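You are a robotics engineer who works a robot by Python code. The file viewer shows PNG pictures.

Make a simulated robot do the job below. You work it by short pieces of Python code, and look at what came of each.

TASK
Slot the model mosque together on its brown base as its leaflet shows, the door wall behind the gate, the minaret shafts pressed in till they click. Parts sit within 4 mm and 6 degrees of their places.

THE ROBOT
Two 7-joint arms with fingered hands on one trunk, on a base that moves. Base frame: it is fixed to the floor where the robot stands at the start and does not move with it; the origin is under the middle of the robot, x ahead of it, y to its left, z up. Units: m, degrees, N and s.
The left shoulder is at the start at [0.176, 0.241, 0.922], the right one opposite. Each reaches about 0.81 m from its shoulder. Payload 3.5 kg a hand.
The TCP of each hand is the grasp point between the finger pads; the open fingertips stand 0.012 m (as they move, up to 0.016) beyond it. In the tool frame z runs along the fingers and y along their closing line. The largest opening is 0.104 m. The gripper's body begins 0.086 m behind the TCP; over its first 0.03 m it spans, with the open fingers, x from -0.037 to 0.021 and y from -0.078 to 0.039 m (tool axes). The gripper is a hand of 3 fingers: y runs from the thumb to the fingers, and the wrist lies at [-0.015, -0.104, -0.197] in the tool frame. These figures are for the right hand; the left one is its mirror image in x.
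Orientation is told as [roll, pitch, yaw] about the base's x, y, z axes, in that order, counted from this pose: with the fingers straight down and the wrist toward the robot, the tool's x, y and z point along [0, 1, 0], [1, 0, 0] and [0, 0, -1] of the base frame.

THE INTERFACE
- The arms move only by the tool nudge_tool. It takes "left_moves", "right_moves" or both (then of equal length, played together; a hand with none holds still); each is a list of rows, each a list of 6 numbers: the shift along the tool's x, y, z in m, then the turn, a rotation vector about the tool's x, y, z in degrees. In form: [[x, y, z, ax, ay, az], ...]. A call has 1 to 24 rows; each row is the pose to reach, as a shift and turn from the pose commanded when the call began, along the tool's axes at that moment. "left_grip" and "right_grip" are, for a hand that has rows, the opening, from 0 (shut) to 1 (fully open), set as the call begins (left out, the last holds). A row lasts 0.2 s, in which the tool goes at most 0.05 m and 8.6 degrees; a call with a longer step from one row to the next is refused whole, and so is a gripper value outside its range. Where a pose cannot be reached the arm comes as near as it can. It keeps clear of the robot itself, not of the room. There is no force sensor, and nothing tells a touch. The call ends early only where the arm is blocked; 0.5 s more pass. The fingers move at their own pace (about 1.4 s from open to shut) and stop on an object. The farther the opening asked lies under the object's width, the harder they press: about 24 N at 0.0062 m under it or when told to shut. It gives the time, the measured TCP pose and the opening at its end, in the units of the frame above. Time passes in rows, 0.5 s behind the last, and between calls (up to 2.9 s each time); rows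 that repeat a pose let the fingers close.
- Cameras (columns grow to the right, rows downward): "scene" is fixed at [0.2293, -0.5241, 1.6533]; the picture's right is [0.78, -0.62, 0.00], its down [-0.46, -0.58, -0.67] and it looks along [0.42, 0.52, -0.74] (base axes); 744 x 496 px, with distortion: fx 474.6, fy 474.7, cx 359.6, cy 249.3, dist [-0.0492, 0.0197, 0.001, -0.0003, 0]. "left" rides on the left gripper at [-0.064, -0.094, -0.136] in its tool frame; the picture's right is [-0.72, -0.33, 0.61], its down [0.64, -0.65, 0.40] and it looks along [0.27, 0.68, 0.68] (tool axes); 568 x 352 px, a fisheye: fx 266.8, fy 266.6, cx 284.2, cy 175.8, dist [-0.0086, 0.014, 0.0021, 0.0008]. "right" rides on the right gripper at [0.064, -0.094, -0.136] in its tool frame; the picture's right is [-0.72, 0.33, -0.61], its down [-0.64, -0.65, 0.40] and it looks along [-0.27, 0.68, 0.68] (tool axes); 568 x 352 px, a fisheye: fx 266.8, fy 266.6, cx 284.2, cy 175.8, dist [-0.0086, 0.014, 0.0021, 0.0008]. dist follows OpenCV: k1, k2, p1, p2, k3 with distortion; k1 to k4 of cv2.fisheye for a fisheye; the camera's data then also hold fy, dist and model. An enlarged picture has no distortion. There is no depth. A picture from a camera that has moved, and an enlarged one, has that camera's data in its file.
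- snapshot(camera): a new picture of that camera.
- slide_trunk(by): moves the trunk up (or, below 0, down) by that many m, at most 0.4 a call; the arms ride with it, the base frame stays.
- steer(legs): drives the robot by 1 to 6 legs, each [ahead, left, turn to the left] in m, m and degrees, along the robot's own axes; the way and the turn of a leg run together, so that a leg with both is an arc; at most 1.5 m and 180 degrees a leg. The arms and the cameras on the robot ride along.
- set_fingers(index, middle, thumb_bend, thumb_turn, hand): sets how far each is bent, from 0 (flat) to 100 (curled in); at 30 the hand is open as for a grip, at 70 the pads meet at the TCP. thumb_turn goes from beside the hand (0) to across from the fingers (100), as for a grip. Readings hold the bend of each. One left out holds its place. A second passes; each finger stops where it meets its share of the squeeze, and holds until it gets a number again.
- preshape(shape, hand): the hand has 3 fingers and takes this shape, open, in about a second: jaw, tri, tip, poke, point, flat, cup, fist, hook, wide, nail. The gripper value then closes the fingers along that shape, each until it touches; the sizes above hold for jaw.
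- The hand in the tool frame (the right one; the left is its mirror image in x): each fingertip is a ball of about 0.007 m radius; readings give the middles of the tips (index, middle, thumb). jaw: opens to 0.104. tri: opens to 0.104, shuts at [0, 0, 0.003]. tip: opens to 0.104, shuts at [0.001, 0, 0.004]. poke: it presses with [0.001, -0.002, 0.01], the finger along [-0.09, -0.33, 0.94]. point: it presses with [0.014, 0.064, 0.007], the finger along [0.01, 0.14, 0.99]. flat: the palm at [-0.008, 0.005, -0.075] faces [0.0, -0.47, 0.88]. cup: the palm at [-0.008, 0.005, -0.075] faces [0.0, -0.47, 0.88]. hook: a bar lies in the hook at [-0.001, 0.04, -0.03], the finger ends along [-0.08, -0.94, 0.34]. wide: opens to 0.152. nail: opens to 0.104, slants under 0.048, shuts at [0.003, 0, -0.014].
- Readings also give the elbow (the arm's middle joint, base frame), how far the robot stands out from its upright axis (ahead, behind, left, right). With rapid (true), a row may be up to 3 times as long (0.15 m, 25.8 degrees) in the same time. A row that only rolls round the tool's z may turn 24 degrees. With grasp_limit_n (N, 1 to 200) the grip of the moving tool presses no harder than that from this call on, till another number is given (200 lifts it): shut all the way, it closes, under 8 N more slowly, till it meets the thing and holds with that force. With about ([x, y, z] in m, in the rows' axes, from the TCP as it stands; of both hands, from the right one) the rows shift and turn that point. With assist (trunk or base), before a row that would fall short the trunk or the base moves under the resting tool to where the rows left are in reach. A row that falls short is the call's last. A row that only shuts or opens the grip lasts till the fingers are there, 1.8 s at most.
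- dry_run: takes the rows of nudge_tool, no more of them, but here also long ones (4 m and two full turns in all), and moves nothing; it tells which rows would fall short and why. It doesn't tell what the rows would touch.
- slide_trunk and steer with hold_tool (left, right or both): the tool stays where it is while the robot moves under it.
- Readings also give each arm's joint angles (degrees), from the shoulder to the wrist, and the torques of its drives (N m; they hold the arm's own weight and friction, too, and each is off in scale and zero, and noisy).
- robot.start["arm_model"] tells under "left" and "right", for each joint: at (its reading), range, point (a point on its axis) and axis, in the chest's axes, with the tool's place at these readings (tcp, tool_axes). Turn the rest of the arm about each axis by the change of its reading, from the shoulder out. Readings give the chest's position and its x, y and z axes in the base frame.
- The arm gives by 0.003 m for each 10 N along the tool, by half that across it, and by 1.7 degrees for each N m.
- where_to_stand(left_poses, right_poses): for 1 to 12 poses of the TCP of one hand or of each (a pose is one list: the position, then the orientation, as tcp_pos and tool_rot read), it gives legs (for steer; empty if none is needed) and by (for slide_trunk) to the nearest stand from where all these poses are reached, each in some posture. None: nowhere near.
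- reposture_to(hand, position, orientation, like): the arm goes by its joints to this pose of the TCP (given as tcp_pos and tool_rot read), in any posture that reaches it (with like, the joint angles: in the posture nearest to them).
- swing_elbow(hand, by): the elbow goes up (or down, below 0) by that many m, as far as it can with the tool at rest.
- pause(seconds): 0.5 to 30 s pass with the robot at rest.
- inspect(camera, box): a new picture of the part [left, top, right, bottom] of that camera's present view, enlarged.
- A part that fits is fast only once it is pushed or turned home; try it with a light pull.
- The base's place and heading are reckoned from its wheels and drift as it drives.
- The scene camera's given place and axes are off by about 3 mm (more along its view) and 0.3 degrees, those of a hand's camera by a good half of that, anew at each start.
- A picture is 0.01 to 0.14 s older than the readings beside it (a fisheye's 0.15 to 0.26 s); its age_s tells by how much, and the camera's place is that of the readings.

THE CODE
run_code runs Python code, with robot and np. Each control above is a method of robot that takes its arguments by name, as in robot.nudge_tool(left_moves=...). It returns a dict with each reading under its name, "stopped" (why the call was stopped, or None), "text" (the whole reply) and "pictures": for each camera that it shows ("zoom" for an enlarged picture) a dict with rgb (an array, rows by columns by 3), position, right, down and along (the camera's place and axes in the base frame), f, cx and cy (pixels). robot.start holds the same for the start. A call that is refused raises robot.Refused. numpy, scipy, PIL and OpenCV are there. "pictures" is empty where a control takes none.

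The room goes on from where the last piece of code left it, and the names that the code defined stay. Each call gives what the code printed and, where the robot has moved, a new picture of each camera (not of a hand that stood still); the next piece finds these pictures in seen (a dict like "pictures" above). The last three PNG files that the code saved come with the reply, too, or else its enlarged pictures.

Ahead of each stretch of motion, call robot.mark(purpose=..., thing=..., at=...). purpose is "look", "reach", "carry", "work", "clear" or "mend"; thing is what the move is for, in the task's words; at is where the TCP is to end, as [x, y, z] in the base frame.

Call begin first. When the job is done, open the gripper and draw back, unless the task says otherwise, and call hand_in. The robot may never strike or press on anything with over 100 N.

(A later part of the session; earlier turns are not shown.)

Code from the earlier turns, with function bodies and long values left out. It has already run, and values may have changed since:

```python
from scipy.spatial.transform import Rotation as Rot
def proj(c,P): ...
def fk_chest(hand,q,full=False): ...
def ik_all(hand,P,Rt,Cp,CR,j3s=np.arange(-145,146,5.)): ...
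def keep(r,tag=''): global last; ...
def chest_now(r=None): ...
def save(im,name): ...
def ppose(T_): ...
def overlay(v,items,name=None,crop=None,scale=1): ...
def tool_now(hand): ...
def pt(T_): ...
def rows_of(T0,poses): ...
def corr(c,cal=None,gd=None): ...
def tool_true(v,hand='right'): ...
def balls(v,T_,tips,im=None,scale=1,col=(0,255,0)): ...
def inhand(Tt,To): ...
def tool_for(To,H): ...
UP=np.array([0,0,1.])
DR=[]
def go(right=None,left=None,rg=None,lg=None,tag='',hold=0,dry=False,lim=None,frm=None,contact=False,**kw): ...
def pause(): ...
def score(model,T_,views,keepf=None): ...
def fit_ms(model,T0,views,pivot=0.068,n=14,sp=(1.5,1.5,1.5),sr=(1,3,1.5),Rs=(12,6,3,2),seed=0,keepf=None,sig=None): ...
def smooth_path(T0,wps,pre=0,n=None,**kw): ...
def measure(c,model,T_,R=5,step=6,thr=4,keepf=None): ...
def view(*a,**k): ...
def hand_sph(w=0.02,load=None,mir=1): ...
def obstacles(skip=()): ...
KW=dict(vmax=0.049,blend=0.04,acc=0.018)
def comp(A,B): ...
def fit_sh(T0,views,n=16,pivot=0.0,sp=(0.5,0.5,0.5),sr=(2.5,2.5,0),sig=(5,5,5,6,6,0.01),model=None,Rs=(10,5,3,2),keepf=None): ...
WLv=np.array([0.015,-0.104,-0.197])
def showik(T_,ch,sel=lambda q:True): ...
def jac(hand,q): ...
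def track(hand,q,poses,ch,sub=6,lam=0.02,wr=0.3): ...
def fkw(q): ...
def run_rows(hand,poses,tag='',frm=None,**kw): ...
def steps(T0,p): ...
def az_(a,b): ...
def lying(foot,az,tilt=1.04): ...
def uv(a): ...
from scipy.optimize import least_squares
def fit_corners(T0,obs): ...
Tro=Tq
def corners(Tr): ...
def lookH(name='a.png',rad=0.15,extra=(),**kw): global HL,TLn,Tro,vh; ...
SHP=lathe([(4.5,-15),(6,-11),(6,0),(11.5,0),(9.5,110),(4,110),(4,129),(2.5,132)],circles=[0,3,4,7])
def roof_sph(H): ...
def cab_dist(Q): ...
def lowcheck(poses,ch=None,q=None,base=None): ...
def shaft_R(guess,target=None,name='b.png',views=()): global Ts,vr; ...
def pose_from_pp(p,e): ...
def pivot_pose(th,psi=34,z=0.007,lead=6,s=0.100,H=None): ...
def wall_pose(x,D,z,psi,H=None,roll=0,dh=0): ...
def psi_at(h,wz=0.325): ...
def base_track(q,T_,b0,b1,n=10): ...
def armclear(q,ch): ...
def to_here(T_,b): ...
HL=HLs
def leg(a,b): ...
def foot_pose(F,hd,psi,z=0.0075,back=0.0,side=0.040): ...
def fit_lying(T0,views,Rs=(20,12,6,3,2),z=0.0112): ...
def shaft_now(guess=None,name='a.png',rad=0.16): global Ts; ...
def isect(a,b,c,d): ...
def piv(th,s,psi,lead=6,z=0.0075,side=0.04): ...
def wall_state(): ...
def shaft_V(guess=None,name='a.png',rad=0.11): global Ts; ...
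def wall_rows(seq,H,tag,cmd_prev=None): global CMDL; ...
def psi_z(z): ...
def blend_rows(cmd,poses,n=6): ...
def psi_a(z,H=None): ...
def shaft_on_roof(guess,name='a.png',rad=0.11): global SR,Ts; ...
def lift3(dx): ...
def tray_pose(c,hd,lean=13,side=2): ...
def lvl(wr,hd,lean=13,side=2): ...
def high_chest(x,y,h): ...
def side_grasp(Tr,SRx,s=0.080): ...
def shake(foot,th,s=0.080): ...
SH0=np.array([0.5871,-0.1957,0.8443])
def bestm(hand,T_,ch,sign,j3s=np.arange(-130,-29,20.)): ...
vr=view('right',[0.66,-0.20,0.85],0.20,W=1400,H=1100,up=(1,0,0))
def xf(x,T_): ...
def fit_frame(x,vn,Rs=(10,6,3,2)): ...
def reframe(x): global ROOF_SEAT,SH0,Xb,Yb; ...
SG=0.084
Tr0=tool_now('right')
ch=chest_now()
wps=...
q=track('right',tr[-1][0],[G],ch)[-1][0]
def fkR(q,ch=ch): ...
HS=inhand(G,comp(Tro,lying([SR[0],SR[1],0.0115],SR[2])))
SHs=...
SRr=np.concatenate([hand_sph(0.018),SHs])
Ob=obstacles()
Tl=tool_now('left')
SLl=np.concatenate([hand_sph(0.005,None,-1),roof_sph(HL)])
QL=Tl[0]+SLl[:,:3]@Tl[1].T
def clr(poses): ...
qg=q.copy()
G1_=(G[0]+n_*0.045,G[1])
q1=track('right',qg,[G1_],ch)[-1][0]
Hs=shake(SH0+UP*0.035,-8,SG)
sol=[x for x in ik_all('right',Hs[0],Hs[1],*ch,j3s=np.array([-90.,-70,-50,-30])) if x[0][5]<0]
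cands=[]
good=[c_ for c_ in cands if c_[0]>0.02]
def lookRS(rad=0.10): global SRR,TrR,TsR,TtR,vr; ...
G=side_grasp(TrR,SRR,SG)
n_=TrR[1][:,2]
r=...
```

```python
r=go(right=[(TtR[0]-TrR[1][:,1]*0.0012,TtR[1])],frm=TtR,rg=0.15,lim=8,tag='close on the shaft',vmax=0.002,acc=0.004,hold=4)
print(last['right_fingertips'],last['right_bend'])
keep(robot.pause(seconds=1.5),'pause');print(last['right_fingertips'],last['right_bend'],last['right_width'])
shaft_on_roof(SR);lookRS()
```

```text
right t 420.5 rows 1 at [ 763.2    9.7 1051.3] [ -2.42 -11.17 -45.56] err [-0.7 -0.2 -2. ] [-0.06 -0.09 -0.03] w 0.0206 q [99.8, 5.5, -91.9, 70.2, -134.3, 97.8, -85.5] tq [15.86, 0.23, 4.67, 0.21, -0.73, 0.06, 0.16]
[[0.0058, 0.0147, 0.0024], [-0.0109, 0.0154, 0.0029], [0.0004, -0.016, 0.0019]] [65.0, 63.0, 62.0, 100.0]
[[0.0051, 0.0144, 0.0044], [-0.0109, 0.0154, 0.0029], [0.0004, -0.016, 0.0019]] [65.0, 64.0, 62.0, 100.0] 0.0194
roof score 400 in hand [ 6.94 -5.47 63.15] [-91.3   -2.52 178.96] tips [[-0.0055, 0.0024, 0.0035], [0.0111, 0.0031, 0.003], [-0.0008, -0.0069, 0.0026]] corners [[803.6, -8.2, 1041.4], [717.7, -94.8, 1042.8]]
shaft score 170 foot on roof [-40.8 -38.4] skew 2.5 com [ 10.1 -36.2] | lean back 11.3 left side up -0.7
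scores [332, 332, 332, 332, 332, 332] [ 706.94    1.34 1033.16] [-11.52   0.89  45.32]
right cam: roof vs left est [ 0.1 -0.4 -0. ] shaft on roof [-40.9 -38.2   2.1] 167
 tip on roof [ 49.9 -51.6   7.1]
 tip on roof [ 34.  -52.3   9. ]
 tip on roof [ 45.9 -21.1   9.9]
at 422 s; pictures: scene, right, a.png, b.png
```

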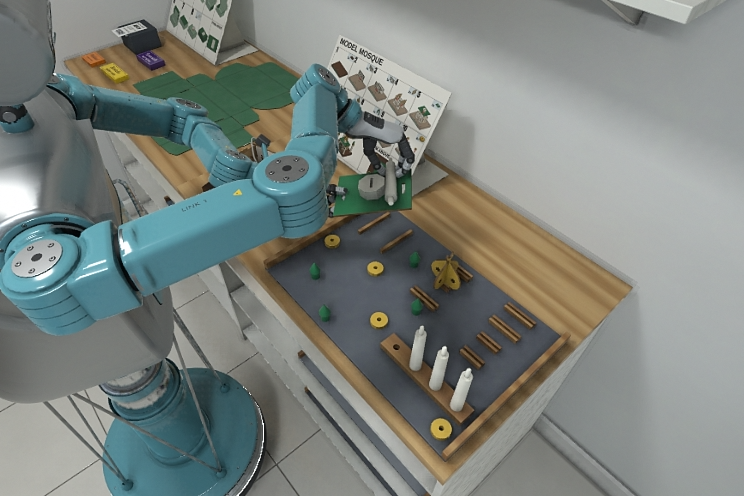

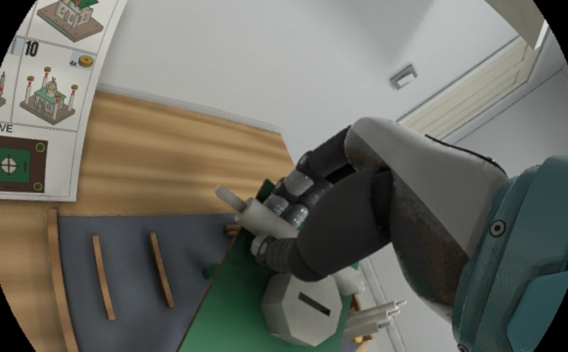

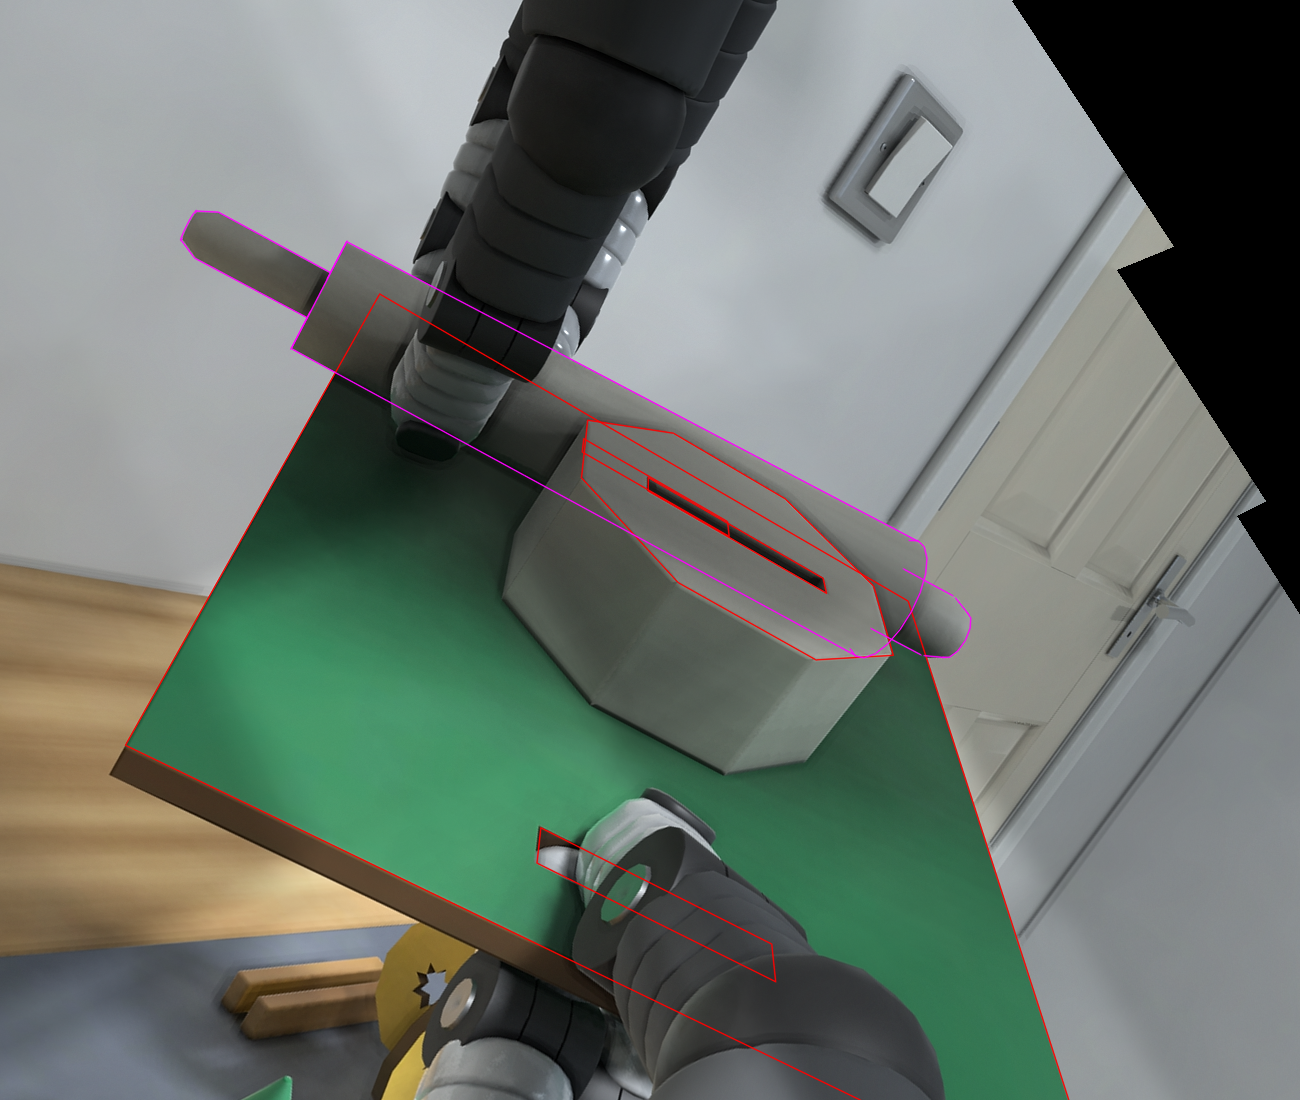

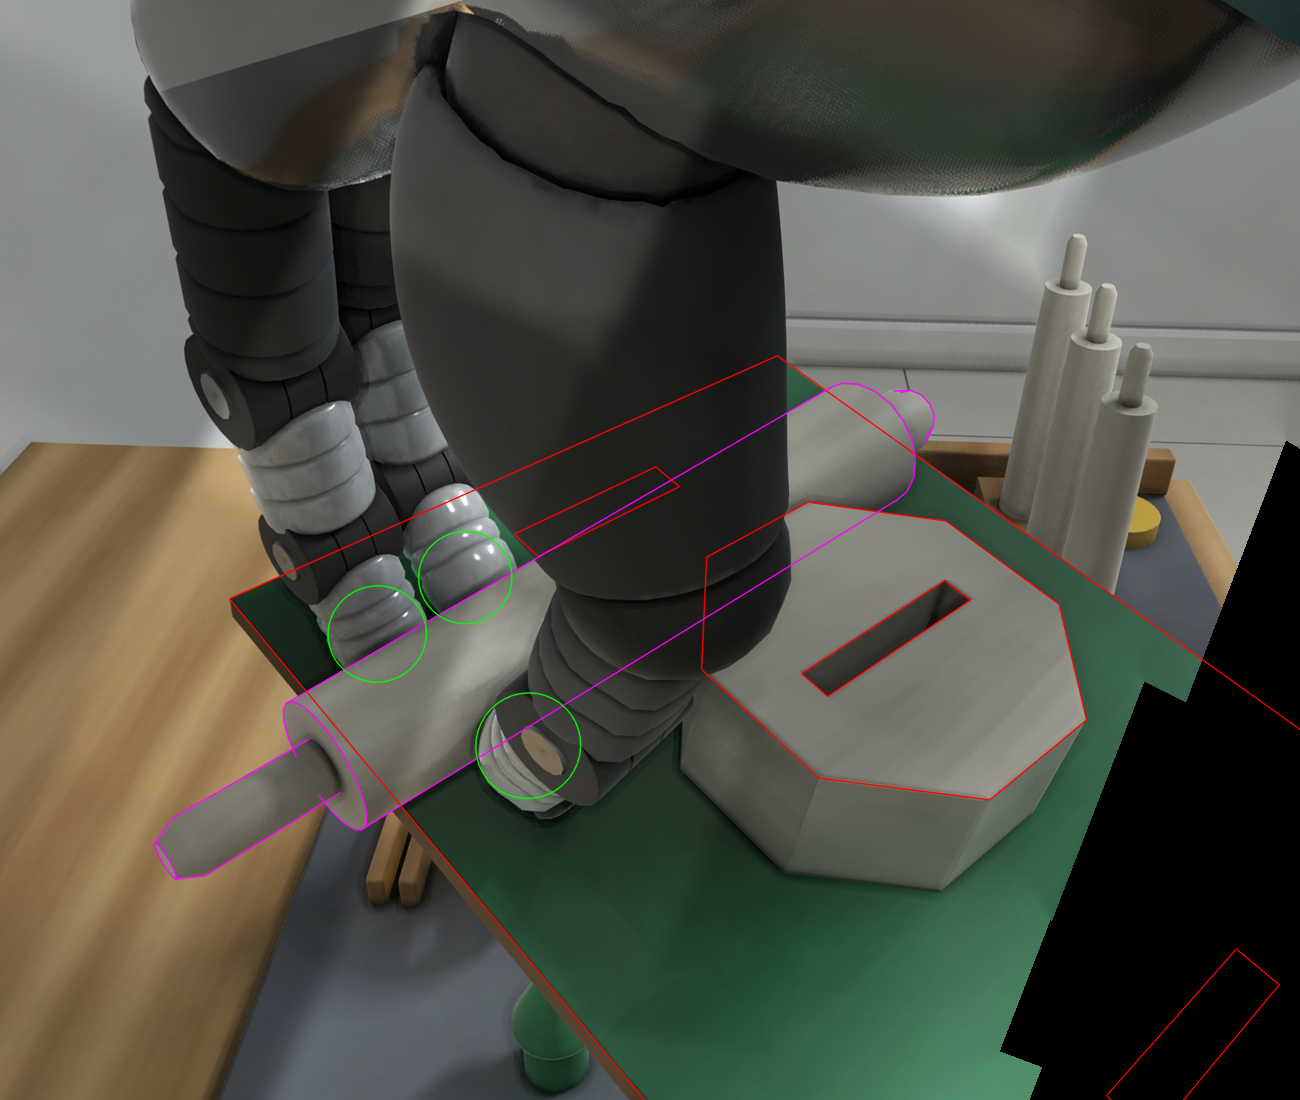

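```python
HS=inhand(TtR,TsR);print('in hand',np.round(HS[0]*1000,1),np.round(HS[1][:,2],3))
def lookS(rad=0.09,useL=False,name='b.png',extra=()):
    """the shaft's pose in the right hand"""
    global vr,TtR,TsR,HS
    Tn=tool_now('right');Tg=comp(Tn,HS)
    vr=view('right',Tg[0]+Tg[1][:,2]*0.06,rad,W=1300,H=1100,up=UP);vr['occ']=False;TtR=tool_true(vr);vs_=[vr]
    if useL:
        vl_=view('left',Tg[0]+Tg[1][:,2]*0.06,rad,W=1100,H=900,up=UP);vl_['occ']=False;vs_.append(vl_)
    TsR=fit_sh(comp(TtR,HS),vs_,n=14,pivot=0.084,sp=(0.5,0.5,0.7),sr=(3,3,0),model=SHP,Rs=(16,10,5,3,2));HS=inhand(TtR,TsR)
    print('in hand: foot',np.round(HS[0]*1000,1),'at grip',np.round((HS[0]+HS[1][:,2]*0.085)*1000,1),'axis',np.round(HS[1][:,2],3),'tips',last['right_fingertips'])
    if name: save(overlay(vr,[(SHP,TsR,(255,0,255))]+list(extra)),name)
    if useL: save(overlay(vl_,[(SHP,TsR,(255,0,255))]),'a.png')
r=go(right=[(TtR[0]+TrR[1][:,2]*0.011-TrR[1][:,1]*0.002,TtR[1])],frm=TtR,tag='test lift',vmax=0.004,acc=0.003)
pause();lookS(useL=True)
keep(robot.pause(seconds=3.0),'pause');lookS(useL=True)
```

```text
in hand [-86.    2.6   2.8] [ 0.998 -0.055 -0.011]
right t 422.9 rows 3 at [ 763.3    9.1 1062.9] [ -2.46 -11.11 -45.63] err [ 0.2 -0.9  0.4] [ 0.01  0.08 -0.07] w 0.0194 q [100.9, 5.4, -91.4, 70.0, -133.6, 98.3, -86.2] tq [16.33, 0.1, 4.8, -0.09, -0.71, 0.09, 0.12]
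scores [345, 345, 345, 344, 344, 344] [ 703.74  -53.25 1061.55] [ 96.9  -81.19 130.31]
in hand: foot [-86.1   2.6   5.4] at grip [-1.3 -1.7  2.4] axis [ 0.998 -0.051 -0.034] tips [[0.0051, 0.0144, 0.0044], [-0.0109, 0.0154, 0.0029], [0.0004, -0.016, 0.0019]]
scores [339, 339, 339, 333, 245, 219] [ 704.18  -54.14 1061.65] [101.3  -81.06 127.09]
in hand: foot [-86.4   3.6   5.3] at grip [-1.7 -2.6  3.1] axis [ 0.997 -0.072 -0.026] tips [[0.0054, 0.0139, 0.0036], [-0.0106, 0.0151, 0.0039], [-0.0003, -0.0169, 0.0027]]
at 426 s; pictures: scene, right, b.png, a.png
```

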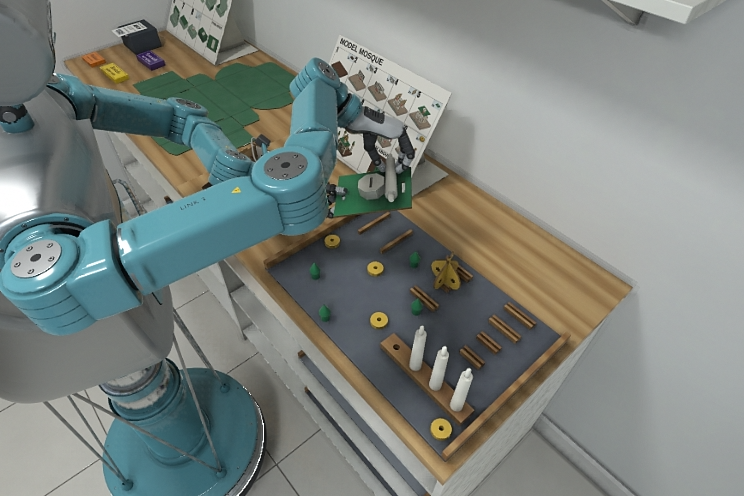

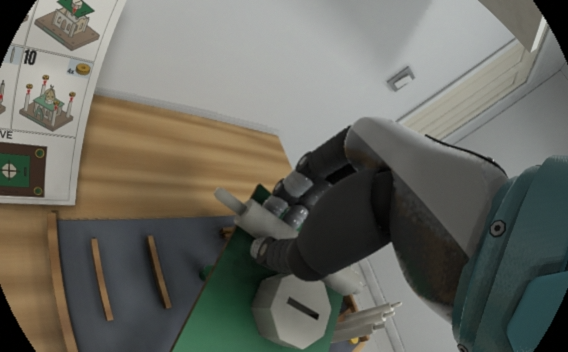

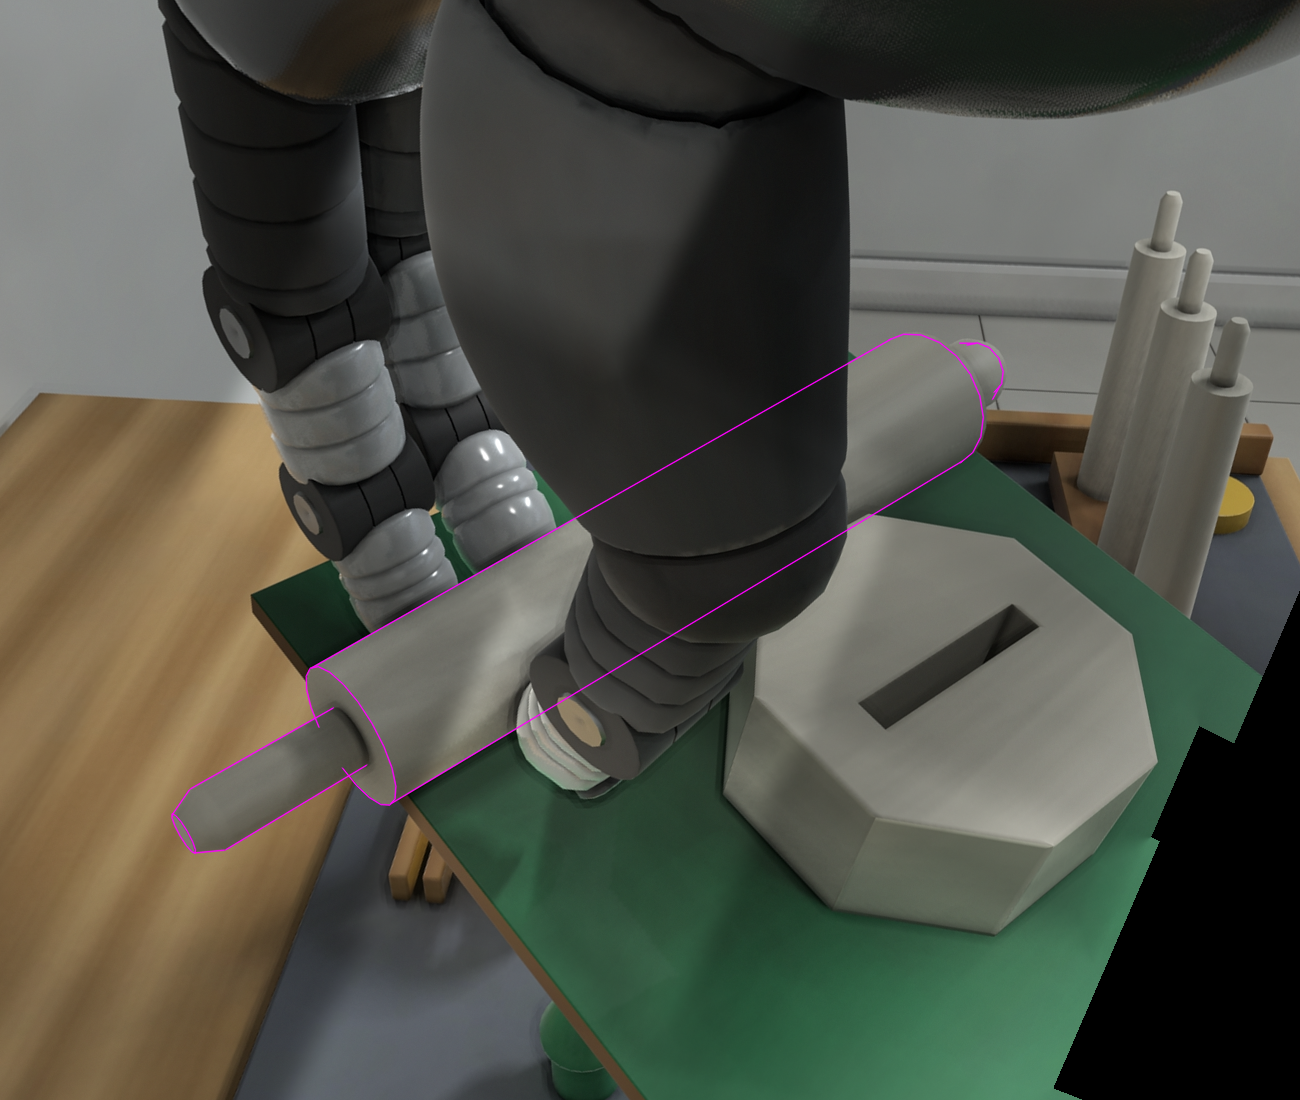

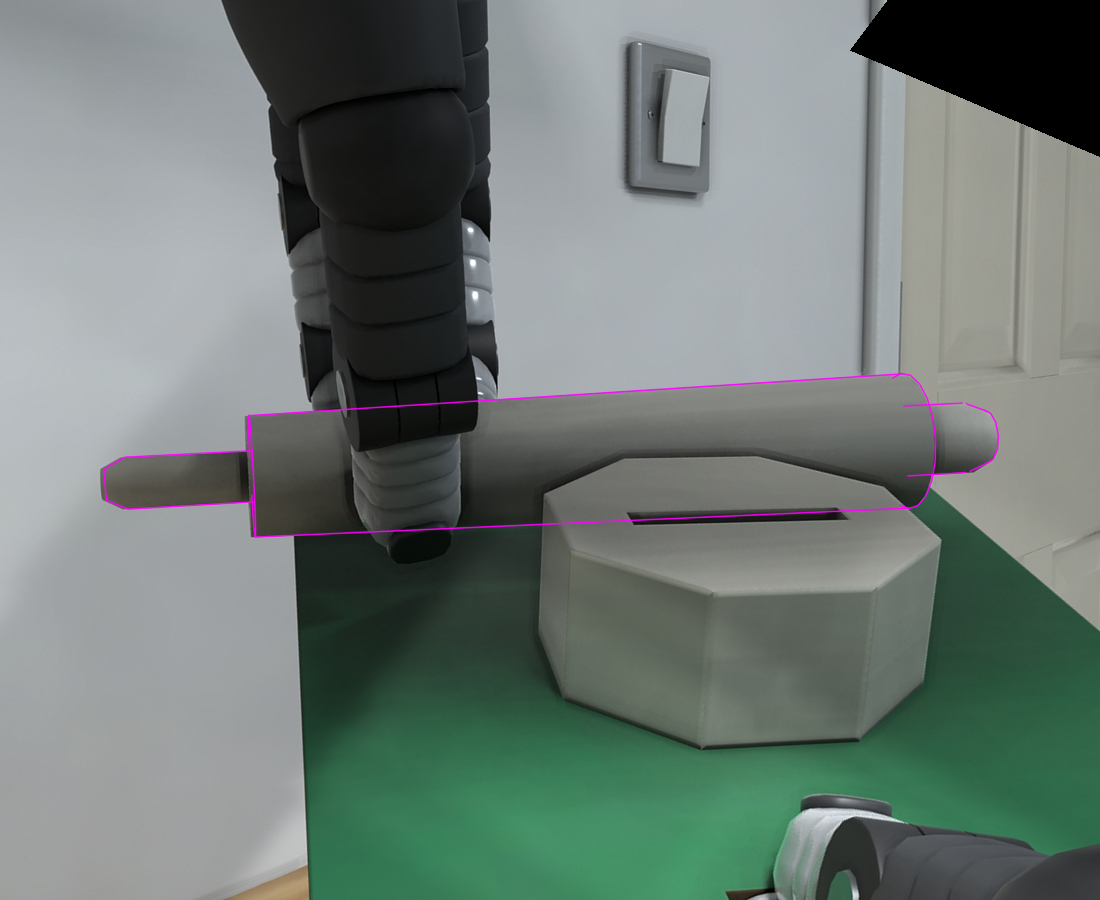

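```python
ch=chest_now();Tl0=tool_now('left');ql=np.array(last['left_joint angles']);Tr0=tool_now('right');qr=np.array(last['right_joint angles'])
wl=[tool_for(tray_pose([0.70,0.07,1.025],-48,9,0),HL),tool_for(tray_pose([0.68,0.33,1.03],-68,6,0),HL)]
pl=smooth_path(Tl0,wl,vmax=0.04,acc=0.01,blend=0.04);tl=track('left',ql,pl,ch);print(len(pl),[np.round(t[0]).astype(int).tolist() for t in tl[2::3]],np.round(tl[-1][0]));print(robot.dry_run(left_moves=rows_of(Tl0,pl))['text'][:200])
Tl=pl[-1];QL=Tl[0]+SLl[:,:3]@Tl[1].T
def hold_pose(foot,th):
    """tool pose that stands the held shaft upright at foot, fingers pointing to azimuth th"""
    R0_=shake(foot,th)[1];a=R0_@HS[1][:,2];dR=Rot.from_rotvec(np.cross(a,UP)).as_matrix();R_=dR@R0_;return np.array(foot)-R_@HS[0],R_
G1_=(Tr0[0]+Tr0[1]@np.array([0,0,-0.035]),Tr0[1]);q1=track('right',qr,[G1_],ch)[-1][0]
Hs=hold_pose(SH0+UP*0.035,-6)
cands=[]
for W_ in ([0.42,-0.18,1.12],[0.45,-0.20,1.15],[0.40,-0.22,1.08],[0.45,-0.15,1.10],[0.48,-0.12,1.14]):
  for j3 in (-90,-70,-50):
    Rd=G[1];s0=ik_all('right',np.array(W_)-Rd@(WLv*[-1,1,1]),Rd,*ch,j3s=np.array([float(j3)]))
    if not s0: continue
    for j5,j7 in ((-125,-85),(-100,-110),(-70,-140),(-100,-80),(-70,-110)):
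        qa=s0[0][0].copy();qa[4:]=[j5-8,20,j7+5];qb=qa.copy();qb[4:]=[j5+4,-22,j7-3]
        pa=[fkR(q1+(qa-q1)*t,ch) for t in np.linspace(0,1,9)[1:]]+[fkR(qa+(qb-qa)*t,ch) for t in np.linspace(0,1,5)[1:]]
        pb=smooth_path(pa[-1],[(Hs[0]+np.array([0,0.04,0.05]),Hs[1]),Hs],n=8)
        al=[G1_]+pa+pb;ang=sum(np.degrees(Rot.from_matrix(a[1].T@b[1]).magnitude()) for a,b in zip(al,al[1:]));ln=sum(np.linalg.norm(a[0]-b[0]) for a,b in zip(al,al[1:]))
        o=clr(pa[1:]+pb[:-3]);cands.append((min(o.values()),min(o,key=o.get),ang,ln,W_,j3,j5,j7,pa,pb,qa,qb))
good=[c_ for c_ in cands if c_[0]>0.035];good.sort(key=lambda c_:c_[3]+c_[2]/300);print(len(good),len(cands))
for c_ in good[:12]:
    tr=track('right',q1,c_[8]+c_[9],ch);print(round(c_[0],3),c_[1],round(c_[2]),round(c_[3],2),c_[4:8],np.round(tr[7][0]).astype(int),np.round(tr[-1][0]).astype(int),round(max(t[1] for t in tr),3),np.round(c_[8][-1][0],2))
```

```text
12 [[62, 31, -80, 123, 8, -64, -117], [64, 61, -81, 133, 21, -40, -127], [85, 85, -102, 129, 82, -14, -172], [144, 100, -147, 125, 115, -28, -172]] [ 144.  100. -147.  125.  115.  -28. -172.]
left hand would fall short: row 9, 10, 11, 12 (row 9: joint 7 at its end (1 is at the shoulder); short by 0.009 m and 1.0 degrees; another posture of the arm reaches the last pose; with assist the rob
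60 75
0.089 cp1 192 0.71 ([0.45, -0.2, 1.15], -90, -100, -110) [  71   76  -74  123 -107   24 -108] [  44   57  -84  120  -38  -98 -160] 0.001 [ 0.6  -0.05  1.21]
0.037 cp3 194 0.71 ([0.4, -0.22, 1.08], -90, -100, -80) [  57   83  -76  124 -107   22  -76] [  45   57  -84  120  -38  -98 -159] 0.001 [ 0.58 -0.09  1.11]
0.085 sh1 198 0.7 ([0.45, -0.2, 1.15], -90, -70, -140) [  63   75  -64  123  -83   26 -132] [   3  -23   29  121 -164   14 -129] 0.096 [ 0.63 -0.08  1.19]
0.09 cp1 195 0.72 ([0.45, -0.2, 1.15], -90, -125, -85) [  74   76  -77  123 -129   22  -85] [  54   57  -95  120  -35 -101 -155] 0.001 [ 0.58 -0.02  1.2 ]
0.095 sh1 195 0.72 ([0.45, -0.2, 1.15], -70, -100, -110) [  67   75  -69  123 -108   20 -105] [  38   57  -76  120  -40  -96 -162] 0.008 [ 0.6  -0.06  1.22]
0.083 sh1 201 0.71 ([0.45, -0.2, 1.15], -90, -70, -110) [  59   74  -60  123  -84   27 -102] [   3  -23   29  121 -164   14 -129] 0.095 [ 0.63 -0.09  1.21]
0.092 sh1 201 0.71 ([0.45, -0.2, 1.15], -90, -100, -80) [  65   75  -67  123 -107   25  -79] [  43   57  -82  120  -39  -97 -160] 0.004 [ 0.6  -0.06  1.22]
0.091 cp1 199 0.72 ([0.45, -0.2, 1.15], -70, -125, -85) [  69   76  -72  123 -134   20  -79] [  34   56  -71  120  -42  -94 -165] 0.023 [ 0.58 -0.03  1.22]
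0.086 sh1 201 0.72 ([0.45, -0.2, 1.15], -70, -70, -140) [  58   74  -59  123  -81   23 -133] [  41   57  -80  120  -39  -97 -161] 0.004 [ 0.63 -0.09  1.21]
0.051 cp3 197 0.75 ([0.42, -0.18, 1.12], -90, -100, -110) [  67   78  -77  129 -107   22 -107] [  44   57  -83  120  -38  -98 -160] 0.001 [ 0.57 -0.02  1.16]
0.058 cp3 199 0.75 ([0.42, -0.18, 1.12], -70, -100, -110) [  63   78  -73  129 -108   19 -104] [  37   56  -75  120  -41  -95 -163] 0.01 [ 0.57 -0.03  1.18]
0.094 sh1 207 0.73 ([0.45, -0.2, 1.15], -70, -100, -80) [  61   75  -62  123 -107   22  -77] [  40   57  -79  120  -40  -97 -161] 0.001 [ 0.6  -0.06  1.24]
at 426 s; pictures: scene
```

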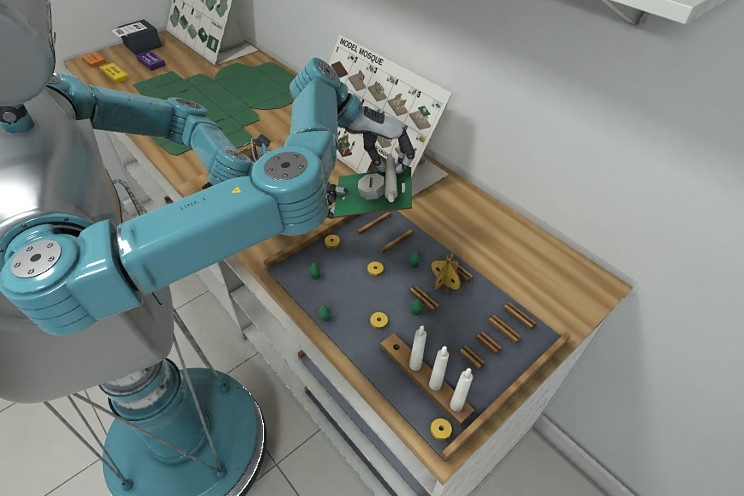

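```python
QL=Tl0[0]+SLl[:,:3]@Tl0[1].T
G1_=(Tr0[0]+Tr0[1]@np.array([0,0.005,-0.05]),Tr0[1]);q1=track('right',qr,[G1_],ch)[-1][0]
cands=[]
for W_ in ([0.45,-0.20,1.15],[0.44,-0.24,1.14],[0.43,-0.22,1.17]):
  for j3 in (-100,-90,-80):
    Rd=G[1];s0=ik_all('right',np.array(W_)-Rd@(WLv*[-1,1,1]),Rd,*ch,j3s=np.array([float(j3)]))
    if not s0: continue
    for j5,j7 in ((-125,-85),(-110,-100),(-100,-110),(-100,-80)):
        qa=s0[0][0].copy();qa[4:]=[j5-8,20,j7+5];qb=qa.copy();qb[4:]=[j5+4,-22,j7-3]
        pa=[fkR(q1+(qa-q1)*t,ch) for t in np.linspace(0,1,9)[1:]]+[fkR(qa+(qb-qa)*t,ch) for t in np.linspace(0,1,5)[1:]]
        pb=smooth_path(pa[-1],[(Hs[0]+np.array([0,0.03,0.06]),Hs[1]),Hs],n=8)
        al=[G1_]+pa+pb;ang=sum(np.degrees(Rot.from_matrix(a[1].T@b[1]).magnitude()) for a,b in zip(al,al[1:]));ln=sum(np.linalg.norm(a[0]-b[0]) for a,b in zip(al,al[1:]))
        o=clr(pa+pb[:-3]);cands.append((min(o.values()),min(o,key=o.get),ang,ln,W_,j3,j5,j7,pa,pb,qa,qb))
good=[c_ for c_ in cands if c_[0]>0.03];good.sort(key=lambda c_:c_[3]+c_[2]/300);print(len(good),len(cands))
for c_ in good[:10]:
    o=[track('right',q1,c_[8]+c_[9],ch,lam=l_) for l_ in (0.01,0.05)]
    print(round(c_[0],3),c_[1],round(c_[2]),round(c_[3],2),c_[4:8],np.round(o[0][7][0]).astype(int),[np.round(t[-1][0]).astype(int).tolist() for t in o],round(max(t[1] for t in o[0]),3))
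c_=good[0];print([np.round(P,2).tolist() for P,R in c_[8]+c_[9]])
print(robot.dry_run(right_moves=rows_of(Tr0,[G1_]+c_[8]+c_[9]+[hold_pose(SH0,-6)]))['text'][:300])
```

```text
0 36
Traceback (most recent call last):
  File "code230", line 19, in <module>
    c_=good[0];print([np.round(P,2).tolist() for P,R in c_[8]+c_[9]])
       ~~~~^^^
IndexError: list index out of range
at 426 s; pictures: none, as the robot has not moved
```

```python
cands.sort(key=lambda c_:-c_[0])
for c_ in cands[:3]:
    print(round(c_[0],3),c_[1],c_[4:8]);print([(np.round(P,2).tolist(),round(clr([(P,R)])['L'],3)) for P,R in [G1_]+c_[8]+c_[9]])
```

```text
0.015 L ([0.43, -0.22, 1.17], -100, -125, -85)
[([0.76, 0.01, 1.11], np.float64(0.059)), ([0.78, -0.02, 1.1], np.float64(0.033)), ([0.78, -0.06, 1.09], np.float64(0.026)), ([0.77, -0.08, 1.08], np.float64(0.025)), ([0.76, -0.11, 1.07], np.float64(0.021)), ([0.73, -0.12, 1.06], np.float64(0.015)), ([0.69, -0.13, 1.06], np.float64(0.026)), ([0.65, -0.13, 1.07], np.float64(0.055)), ([0.61, -0.12, 1.08], np.float64(0.089)), ([0.6, -0.09, 1.11], np.float64(0.09)), ([0.6, -0.07, 1.14], np.float64(0.081)), ([0.58, -0.06, 1.18], np.float64(0.083)), ([0.57, -0.05, 1.22], np.float64(0.108)), ([0.57, -0.06, 1.2], np.float64(0.1)), ([0.57, -0.08, 1.17], np.float64(0.091)), ([0.57, -0.1, 1.14], np.float64(0.096)), ([0.58, -0.12, 1.11], np.float64(0.106)), ([0.58, -0.15, 1.07], np.float64(0.122)), ([0.58, -0.17, 1.04], np.float64(0.13)), ([0.58, -0.2, 0.99], np.float64(0.151)), ([0.58, -0.21, 0.97], np.float64(0.169))]
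0.009 L ([0.44, -0.24, 1.14], -100, -125, -85)
[([0.76, 0.01, 1.11], np.float64(0.059)), ([0.78, -0.03, 1.09], np.float64(0.027)), ([0.78, -0.06, 1.08], np.float64(0.019)), ([0.78, -0.09, 1.06], np.float64(0.015)), ([0.76, -0.12, 1.04], np.float64(0.009)), ([0.73, -0.14, 1.03], np.float64(0.026)), ([0.7, -0.15, 1.03], np.float64(0.021)), ([0.66, -0.16, 1.03], np.float64(0.048)), ([0.62, -0.16, 1.03], np.float64(0.085)), ([0.62, -0.13, 1.06], np.float64(0.08)), ([0.61, -0.11, 1.1], np.float64(0.083)), ([0.61, -0.09, 1.13], np.float64(0.074)), ([0.59, -0.08, 1.17], np.float64(0.077)), ([0.59, -0.09, 1.16], np.float64(0.077)), ([0.59, -0.1, 1.14], np.float64(0.085)), ([0.59, -0.12, 1.11], np.float64(0.096)), ([0.59, -0.14, 1.09], np.float64(0.11)), ([0.59, -0.16, 1.06], np.float64(0.122)), ([0.58, -0.17, 1.04], np.float64(0.13)), ([0.58, -0.2, 0.99], np.float64(0.152)), ([0.58, -0.21, 0.97], np.float64(0.169))]
0.004 L ([0.43, -0.22, 1.17], -90, -125, -85)
[([0.76, 0.01, 1.11], np.float64(0.059)), ([0.78, -0.02, 1.09], np.float64(0.026)), ([0.78, -0.05, 1.08], np.float64(0.013)), ([0.77, -0.07, 1.07], np.float64(0.014)), ([0.76, -0.1, 1.06], np.float64(0.008)), ([0.73, -0.11, 1.06], np.float64(0.004)), ([0.7, -0.12, 1.06], np.float64(0.02)), ([0.66, -0.12, 1.07], np.float64(0.053)), ([0.61, -0.12, 1.08], np.float64(0.089)), ([0.61, -0.09, 1.11], np.float64(0.089)), ([0.6, -0.07, 1.15], np.float64(0.082)), ([0.58, -0.06, 1.18], np.float64(0.085)), ([0.57, -0.05, 1.22], np.float64(0.112)), ([0.57, -0.06, 1.21], np.float64(0.103)), ([0.57, -0.08, 1.18], np.float64(0.092)), ([0.57, -0.1, 1.14], np.float64(0.096)), ([0.58, -0.13, 1.11], np.float64(0.106)), ([0.58, -0.15, 1.08], np.float64(0.122)), ([0.58, -0.17, 1.04], np.float64(0.13)), ([0.58, -0.2, 0.99], np.float64(0.151)),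 ([0.58, -0.21, 0.97], np.float64(0.169))]
at 426 s; pictures: none, as the robot has not moved
```

```python
c2=[]
for c_ in cands:
    pa=[(P+UP*0.065*np.sin(np.pi*(i+1)/8.5)**0.8*(i<8),R) for i,(P,R) in enumerate(c_[8])];o=clr(pa+c_[9][:-3])
    if min(o.values())>0.04: c2.append((min(o.values()),min(o,key=o.get),c_[2],c_[3],*c_[4:8],pa,c_[9]))
c2.sort(key=lambda c_:c_[3]+c_[2]/300);print(len(c2))
for i,c_ in enumerate(c2[:12]):
    o=[track('right',q1,c_[8]+c_[9],ch,lam=l_) for l_ in (0.01,0.05)]
    print(i,round(c_[0],3),c_[1],round(c_[2]),round(c_[3],2),c_[4:8],np.round(o[0][7][0]).astype(int),[np.round(t[-1][0]).astype(int).tolist() for t in o],round(max(t[1] for t in o[0]),3))
```

```text
code232:4: RuntimeWarning: invalid value encountered in scalar power
  pa=[(P+UP*0.065*np.sin(np.pi*(i+1)/8.5)**0.8*(i<8),R) for i,(P,R) in enumerate(c_[8])];o=clr(pa+c_[9][:-3])
Traceback (most recent call last):
  File "code232", line 4, in <module>
    pa=[(P+UP*0.065*np.sin(np.pi*(i+1)/8.5)**0.8*(i<8),R) for i,(P,R) in enumerate(c_[8])];o=clr(pa+c_[9][:-3])
                                                                                             ~~~^^^^^^^^^^^^^^^
  File "code224", line 13, in clr
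    o[k]=min(o.get(k,9),(t.query(Q)[0]-SRr[:,3]).min())
                         ~~~~~~~^^^
ValueError: 'x' must be finite, check for nan or inf values
at 426 s; pictures: none, as the robot has not moved
```

```python
c2=[]
for c_ in cands:
    pa=[(P+UP*0.065*max(0,np.sin(np.pi*(i+1)/8.5))**0.8,R) for i,(P,R) in enumerate(c_[8])];o=clr(pa+c_[9][:-3])
    if min(o.values())>0.04: c2.append((min(o.values()),min(o,key=o.get),c_[2],c_[3],*c_[4:8],pa,c_[9]))
c2.sort(key=lambda c_:c_[3]+c_[2]/300);print(len(c2))
for i,c_ in enumerate(c2[:12]):
    o=[track('right',q1,c_[8]+c_[9],ch,lam=l_) for l_ in (0.01,0.05)]
    print(i,round(c_[0],3),c_[1],round(c_[2]),round(c_[3],2),c_[4:8],np.round(o[0][7][0]).astype(int),[np.round(t[-1][0]).astype(int).tolist() for t in o],round(max(t[1] for t in o[0]),3))
```

```text
4
0 0.042 L 186 0.74 ([0.43, -0.22, 1.17], -100, -100, -110) [  73   82  -70  125 -104   26 -109] [[41, 57, -79, 120, -40, -97, -161], [43, 57, -82, 120, -39, -98, -160]] 0.004
1 0.049 L 187 0.74 ([0.43, -0.22, 1.17], -100, -110, -100) [  75   82  -72  125 -112   26 -101] [[46, 57, -86, 120, -38, -99, -159], [47, 57, -86, 120, -38, -99, -159]] 0.001
2 0.053 L 191 0.75 ([0.43, -0.22, 1.17], -90, -125, -85) [  75   82  -72  125 -125   24  -88] [[62, 57, -104, 120, -32, -104, -151], [47, 57, -87, 120, -37, -99, -158]] 0.002
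3 0.061 L 190 0.75 ([0.43, -0.22, 1.17], -100, -125, -85) [  77   82  -74  125 -124   25  -89] [[67, 56, -111, 120, -29, -106, -148], [52, 57, -93, 120, -36, -101, -156]] 0.002
at 426 s; pictures: none, as the robot has not moved
```

```python
c_=c2[2];Tr0=tool_now('right')
p=smooth_path(Tr0,[G1_]+c_[8][:8],vmax=0.04,wmax=7.5,blend=0.02,acc=0.008);print(len(p),steps(Tr0,p),{k:round(v,3) for k,v in clr(p[4:]).items() if v<0.08})
robot.mark(purpose='mend',thing='fallen minaret shaft, back into its holder',at=[float(x) for x in hold_pose(SH0,-6)[0]])
r=run_rows('right',p,'shaft upright');DR.clear();print(last['right_fingertips'])
if r is not None: lookS()
```

```text
15 (np.float64(0.03144890874490239), np.float64(7.01575962589965)) {'L': np.float64(0.052)}
right t 429.8 stopped None at [ 610.8 -119.8 1099.5] [ 53.89  -8.85 -25.86] err [-0.1  1.  -1.4] q [74.8, 82.1, -71.6, 125.4, -124.2, 24.1, -88.3] elbow [0.1762, -0.335, 1.1965]
[[0.0062, 0.0129, 0.0041], [-0.0113, 0.0166, 0.0041], [-0.0003, -0.0169, 0.0027]]
scores [26, 25, 25, 25, 24, 23] [ 604.16 -170.03 1024.74] [   9.03  -39.01 -116.69]
in hand: foot [-90.    4.3   6.1] at grip [-5.2  1.9  9.8] axis [ 0.999 -0.028  0.044] tips [[0.0062, 0.0129, 0.0041], [-0.0113, 0.0166, 0.0041], [-0.0003, -0.0169, 0.0027]]
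at 430 s; pictures: scene, right, b.png
```

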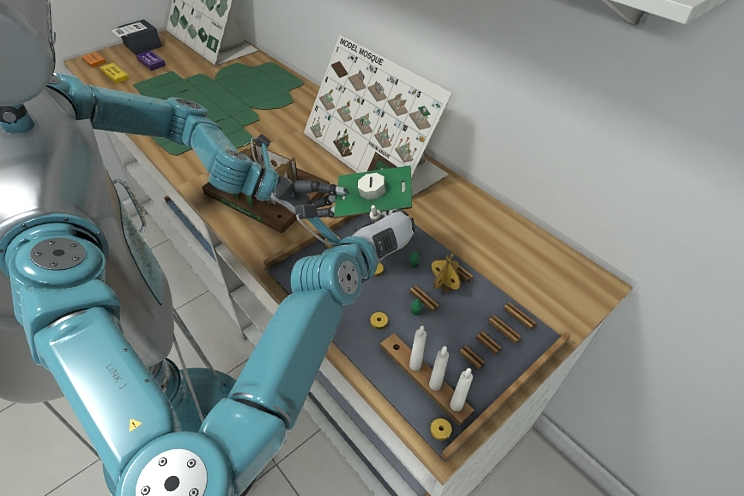

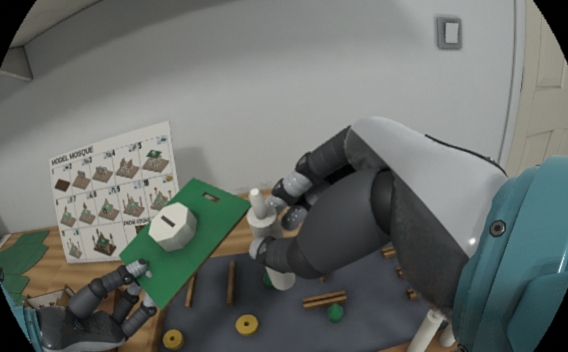

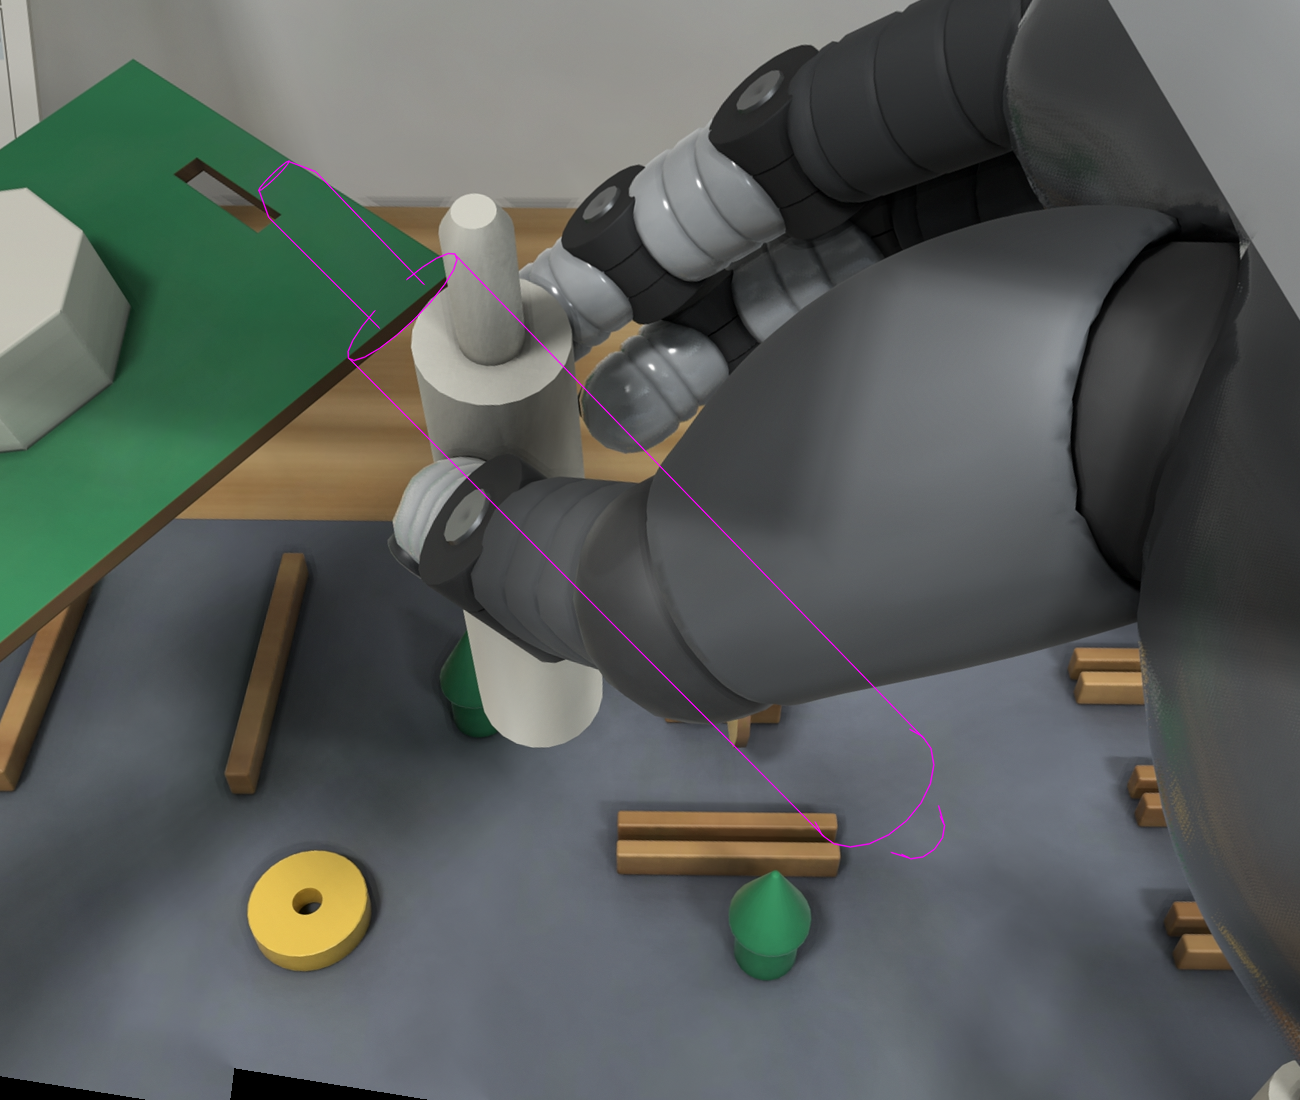

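```python
vl_=view('left',[0.62,-0.12,1.06],0.11,W=1200,H=1100,up=UP);vl_['occ']=False
vs_=view('scene',[0.62,-0.12,1.06],0.11,W=900,H=800,up=UP);vs_['occ']=False
vr=view('right',[0.62,-0.12,1.07],0.08,W=1300,H=1100,up=UP);vr['occ']=False;TtR=tool_true(vr)
save(vl_['rgb'],'a.png');save(vr['rgb'],'b.png');save(vs_['rgb'],'c.png')
print(last['clock'],last['right_fingertips'],pt(TtR))
```

```text
429.8 [[0.0062, 0.0129, 0.0041], [-0.0113, 0.0166, 0.0041], [-0.0003, -0.0169, 0.0027]] (array([ 610.8, -119.8, 1099.5]), array([ 53.89,  -8.85, -25.86]))
at 430 s; pictures: a.png, b.png, c.png
```

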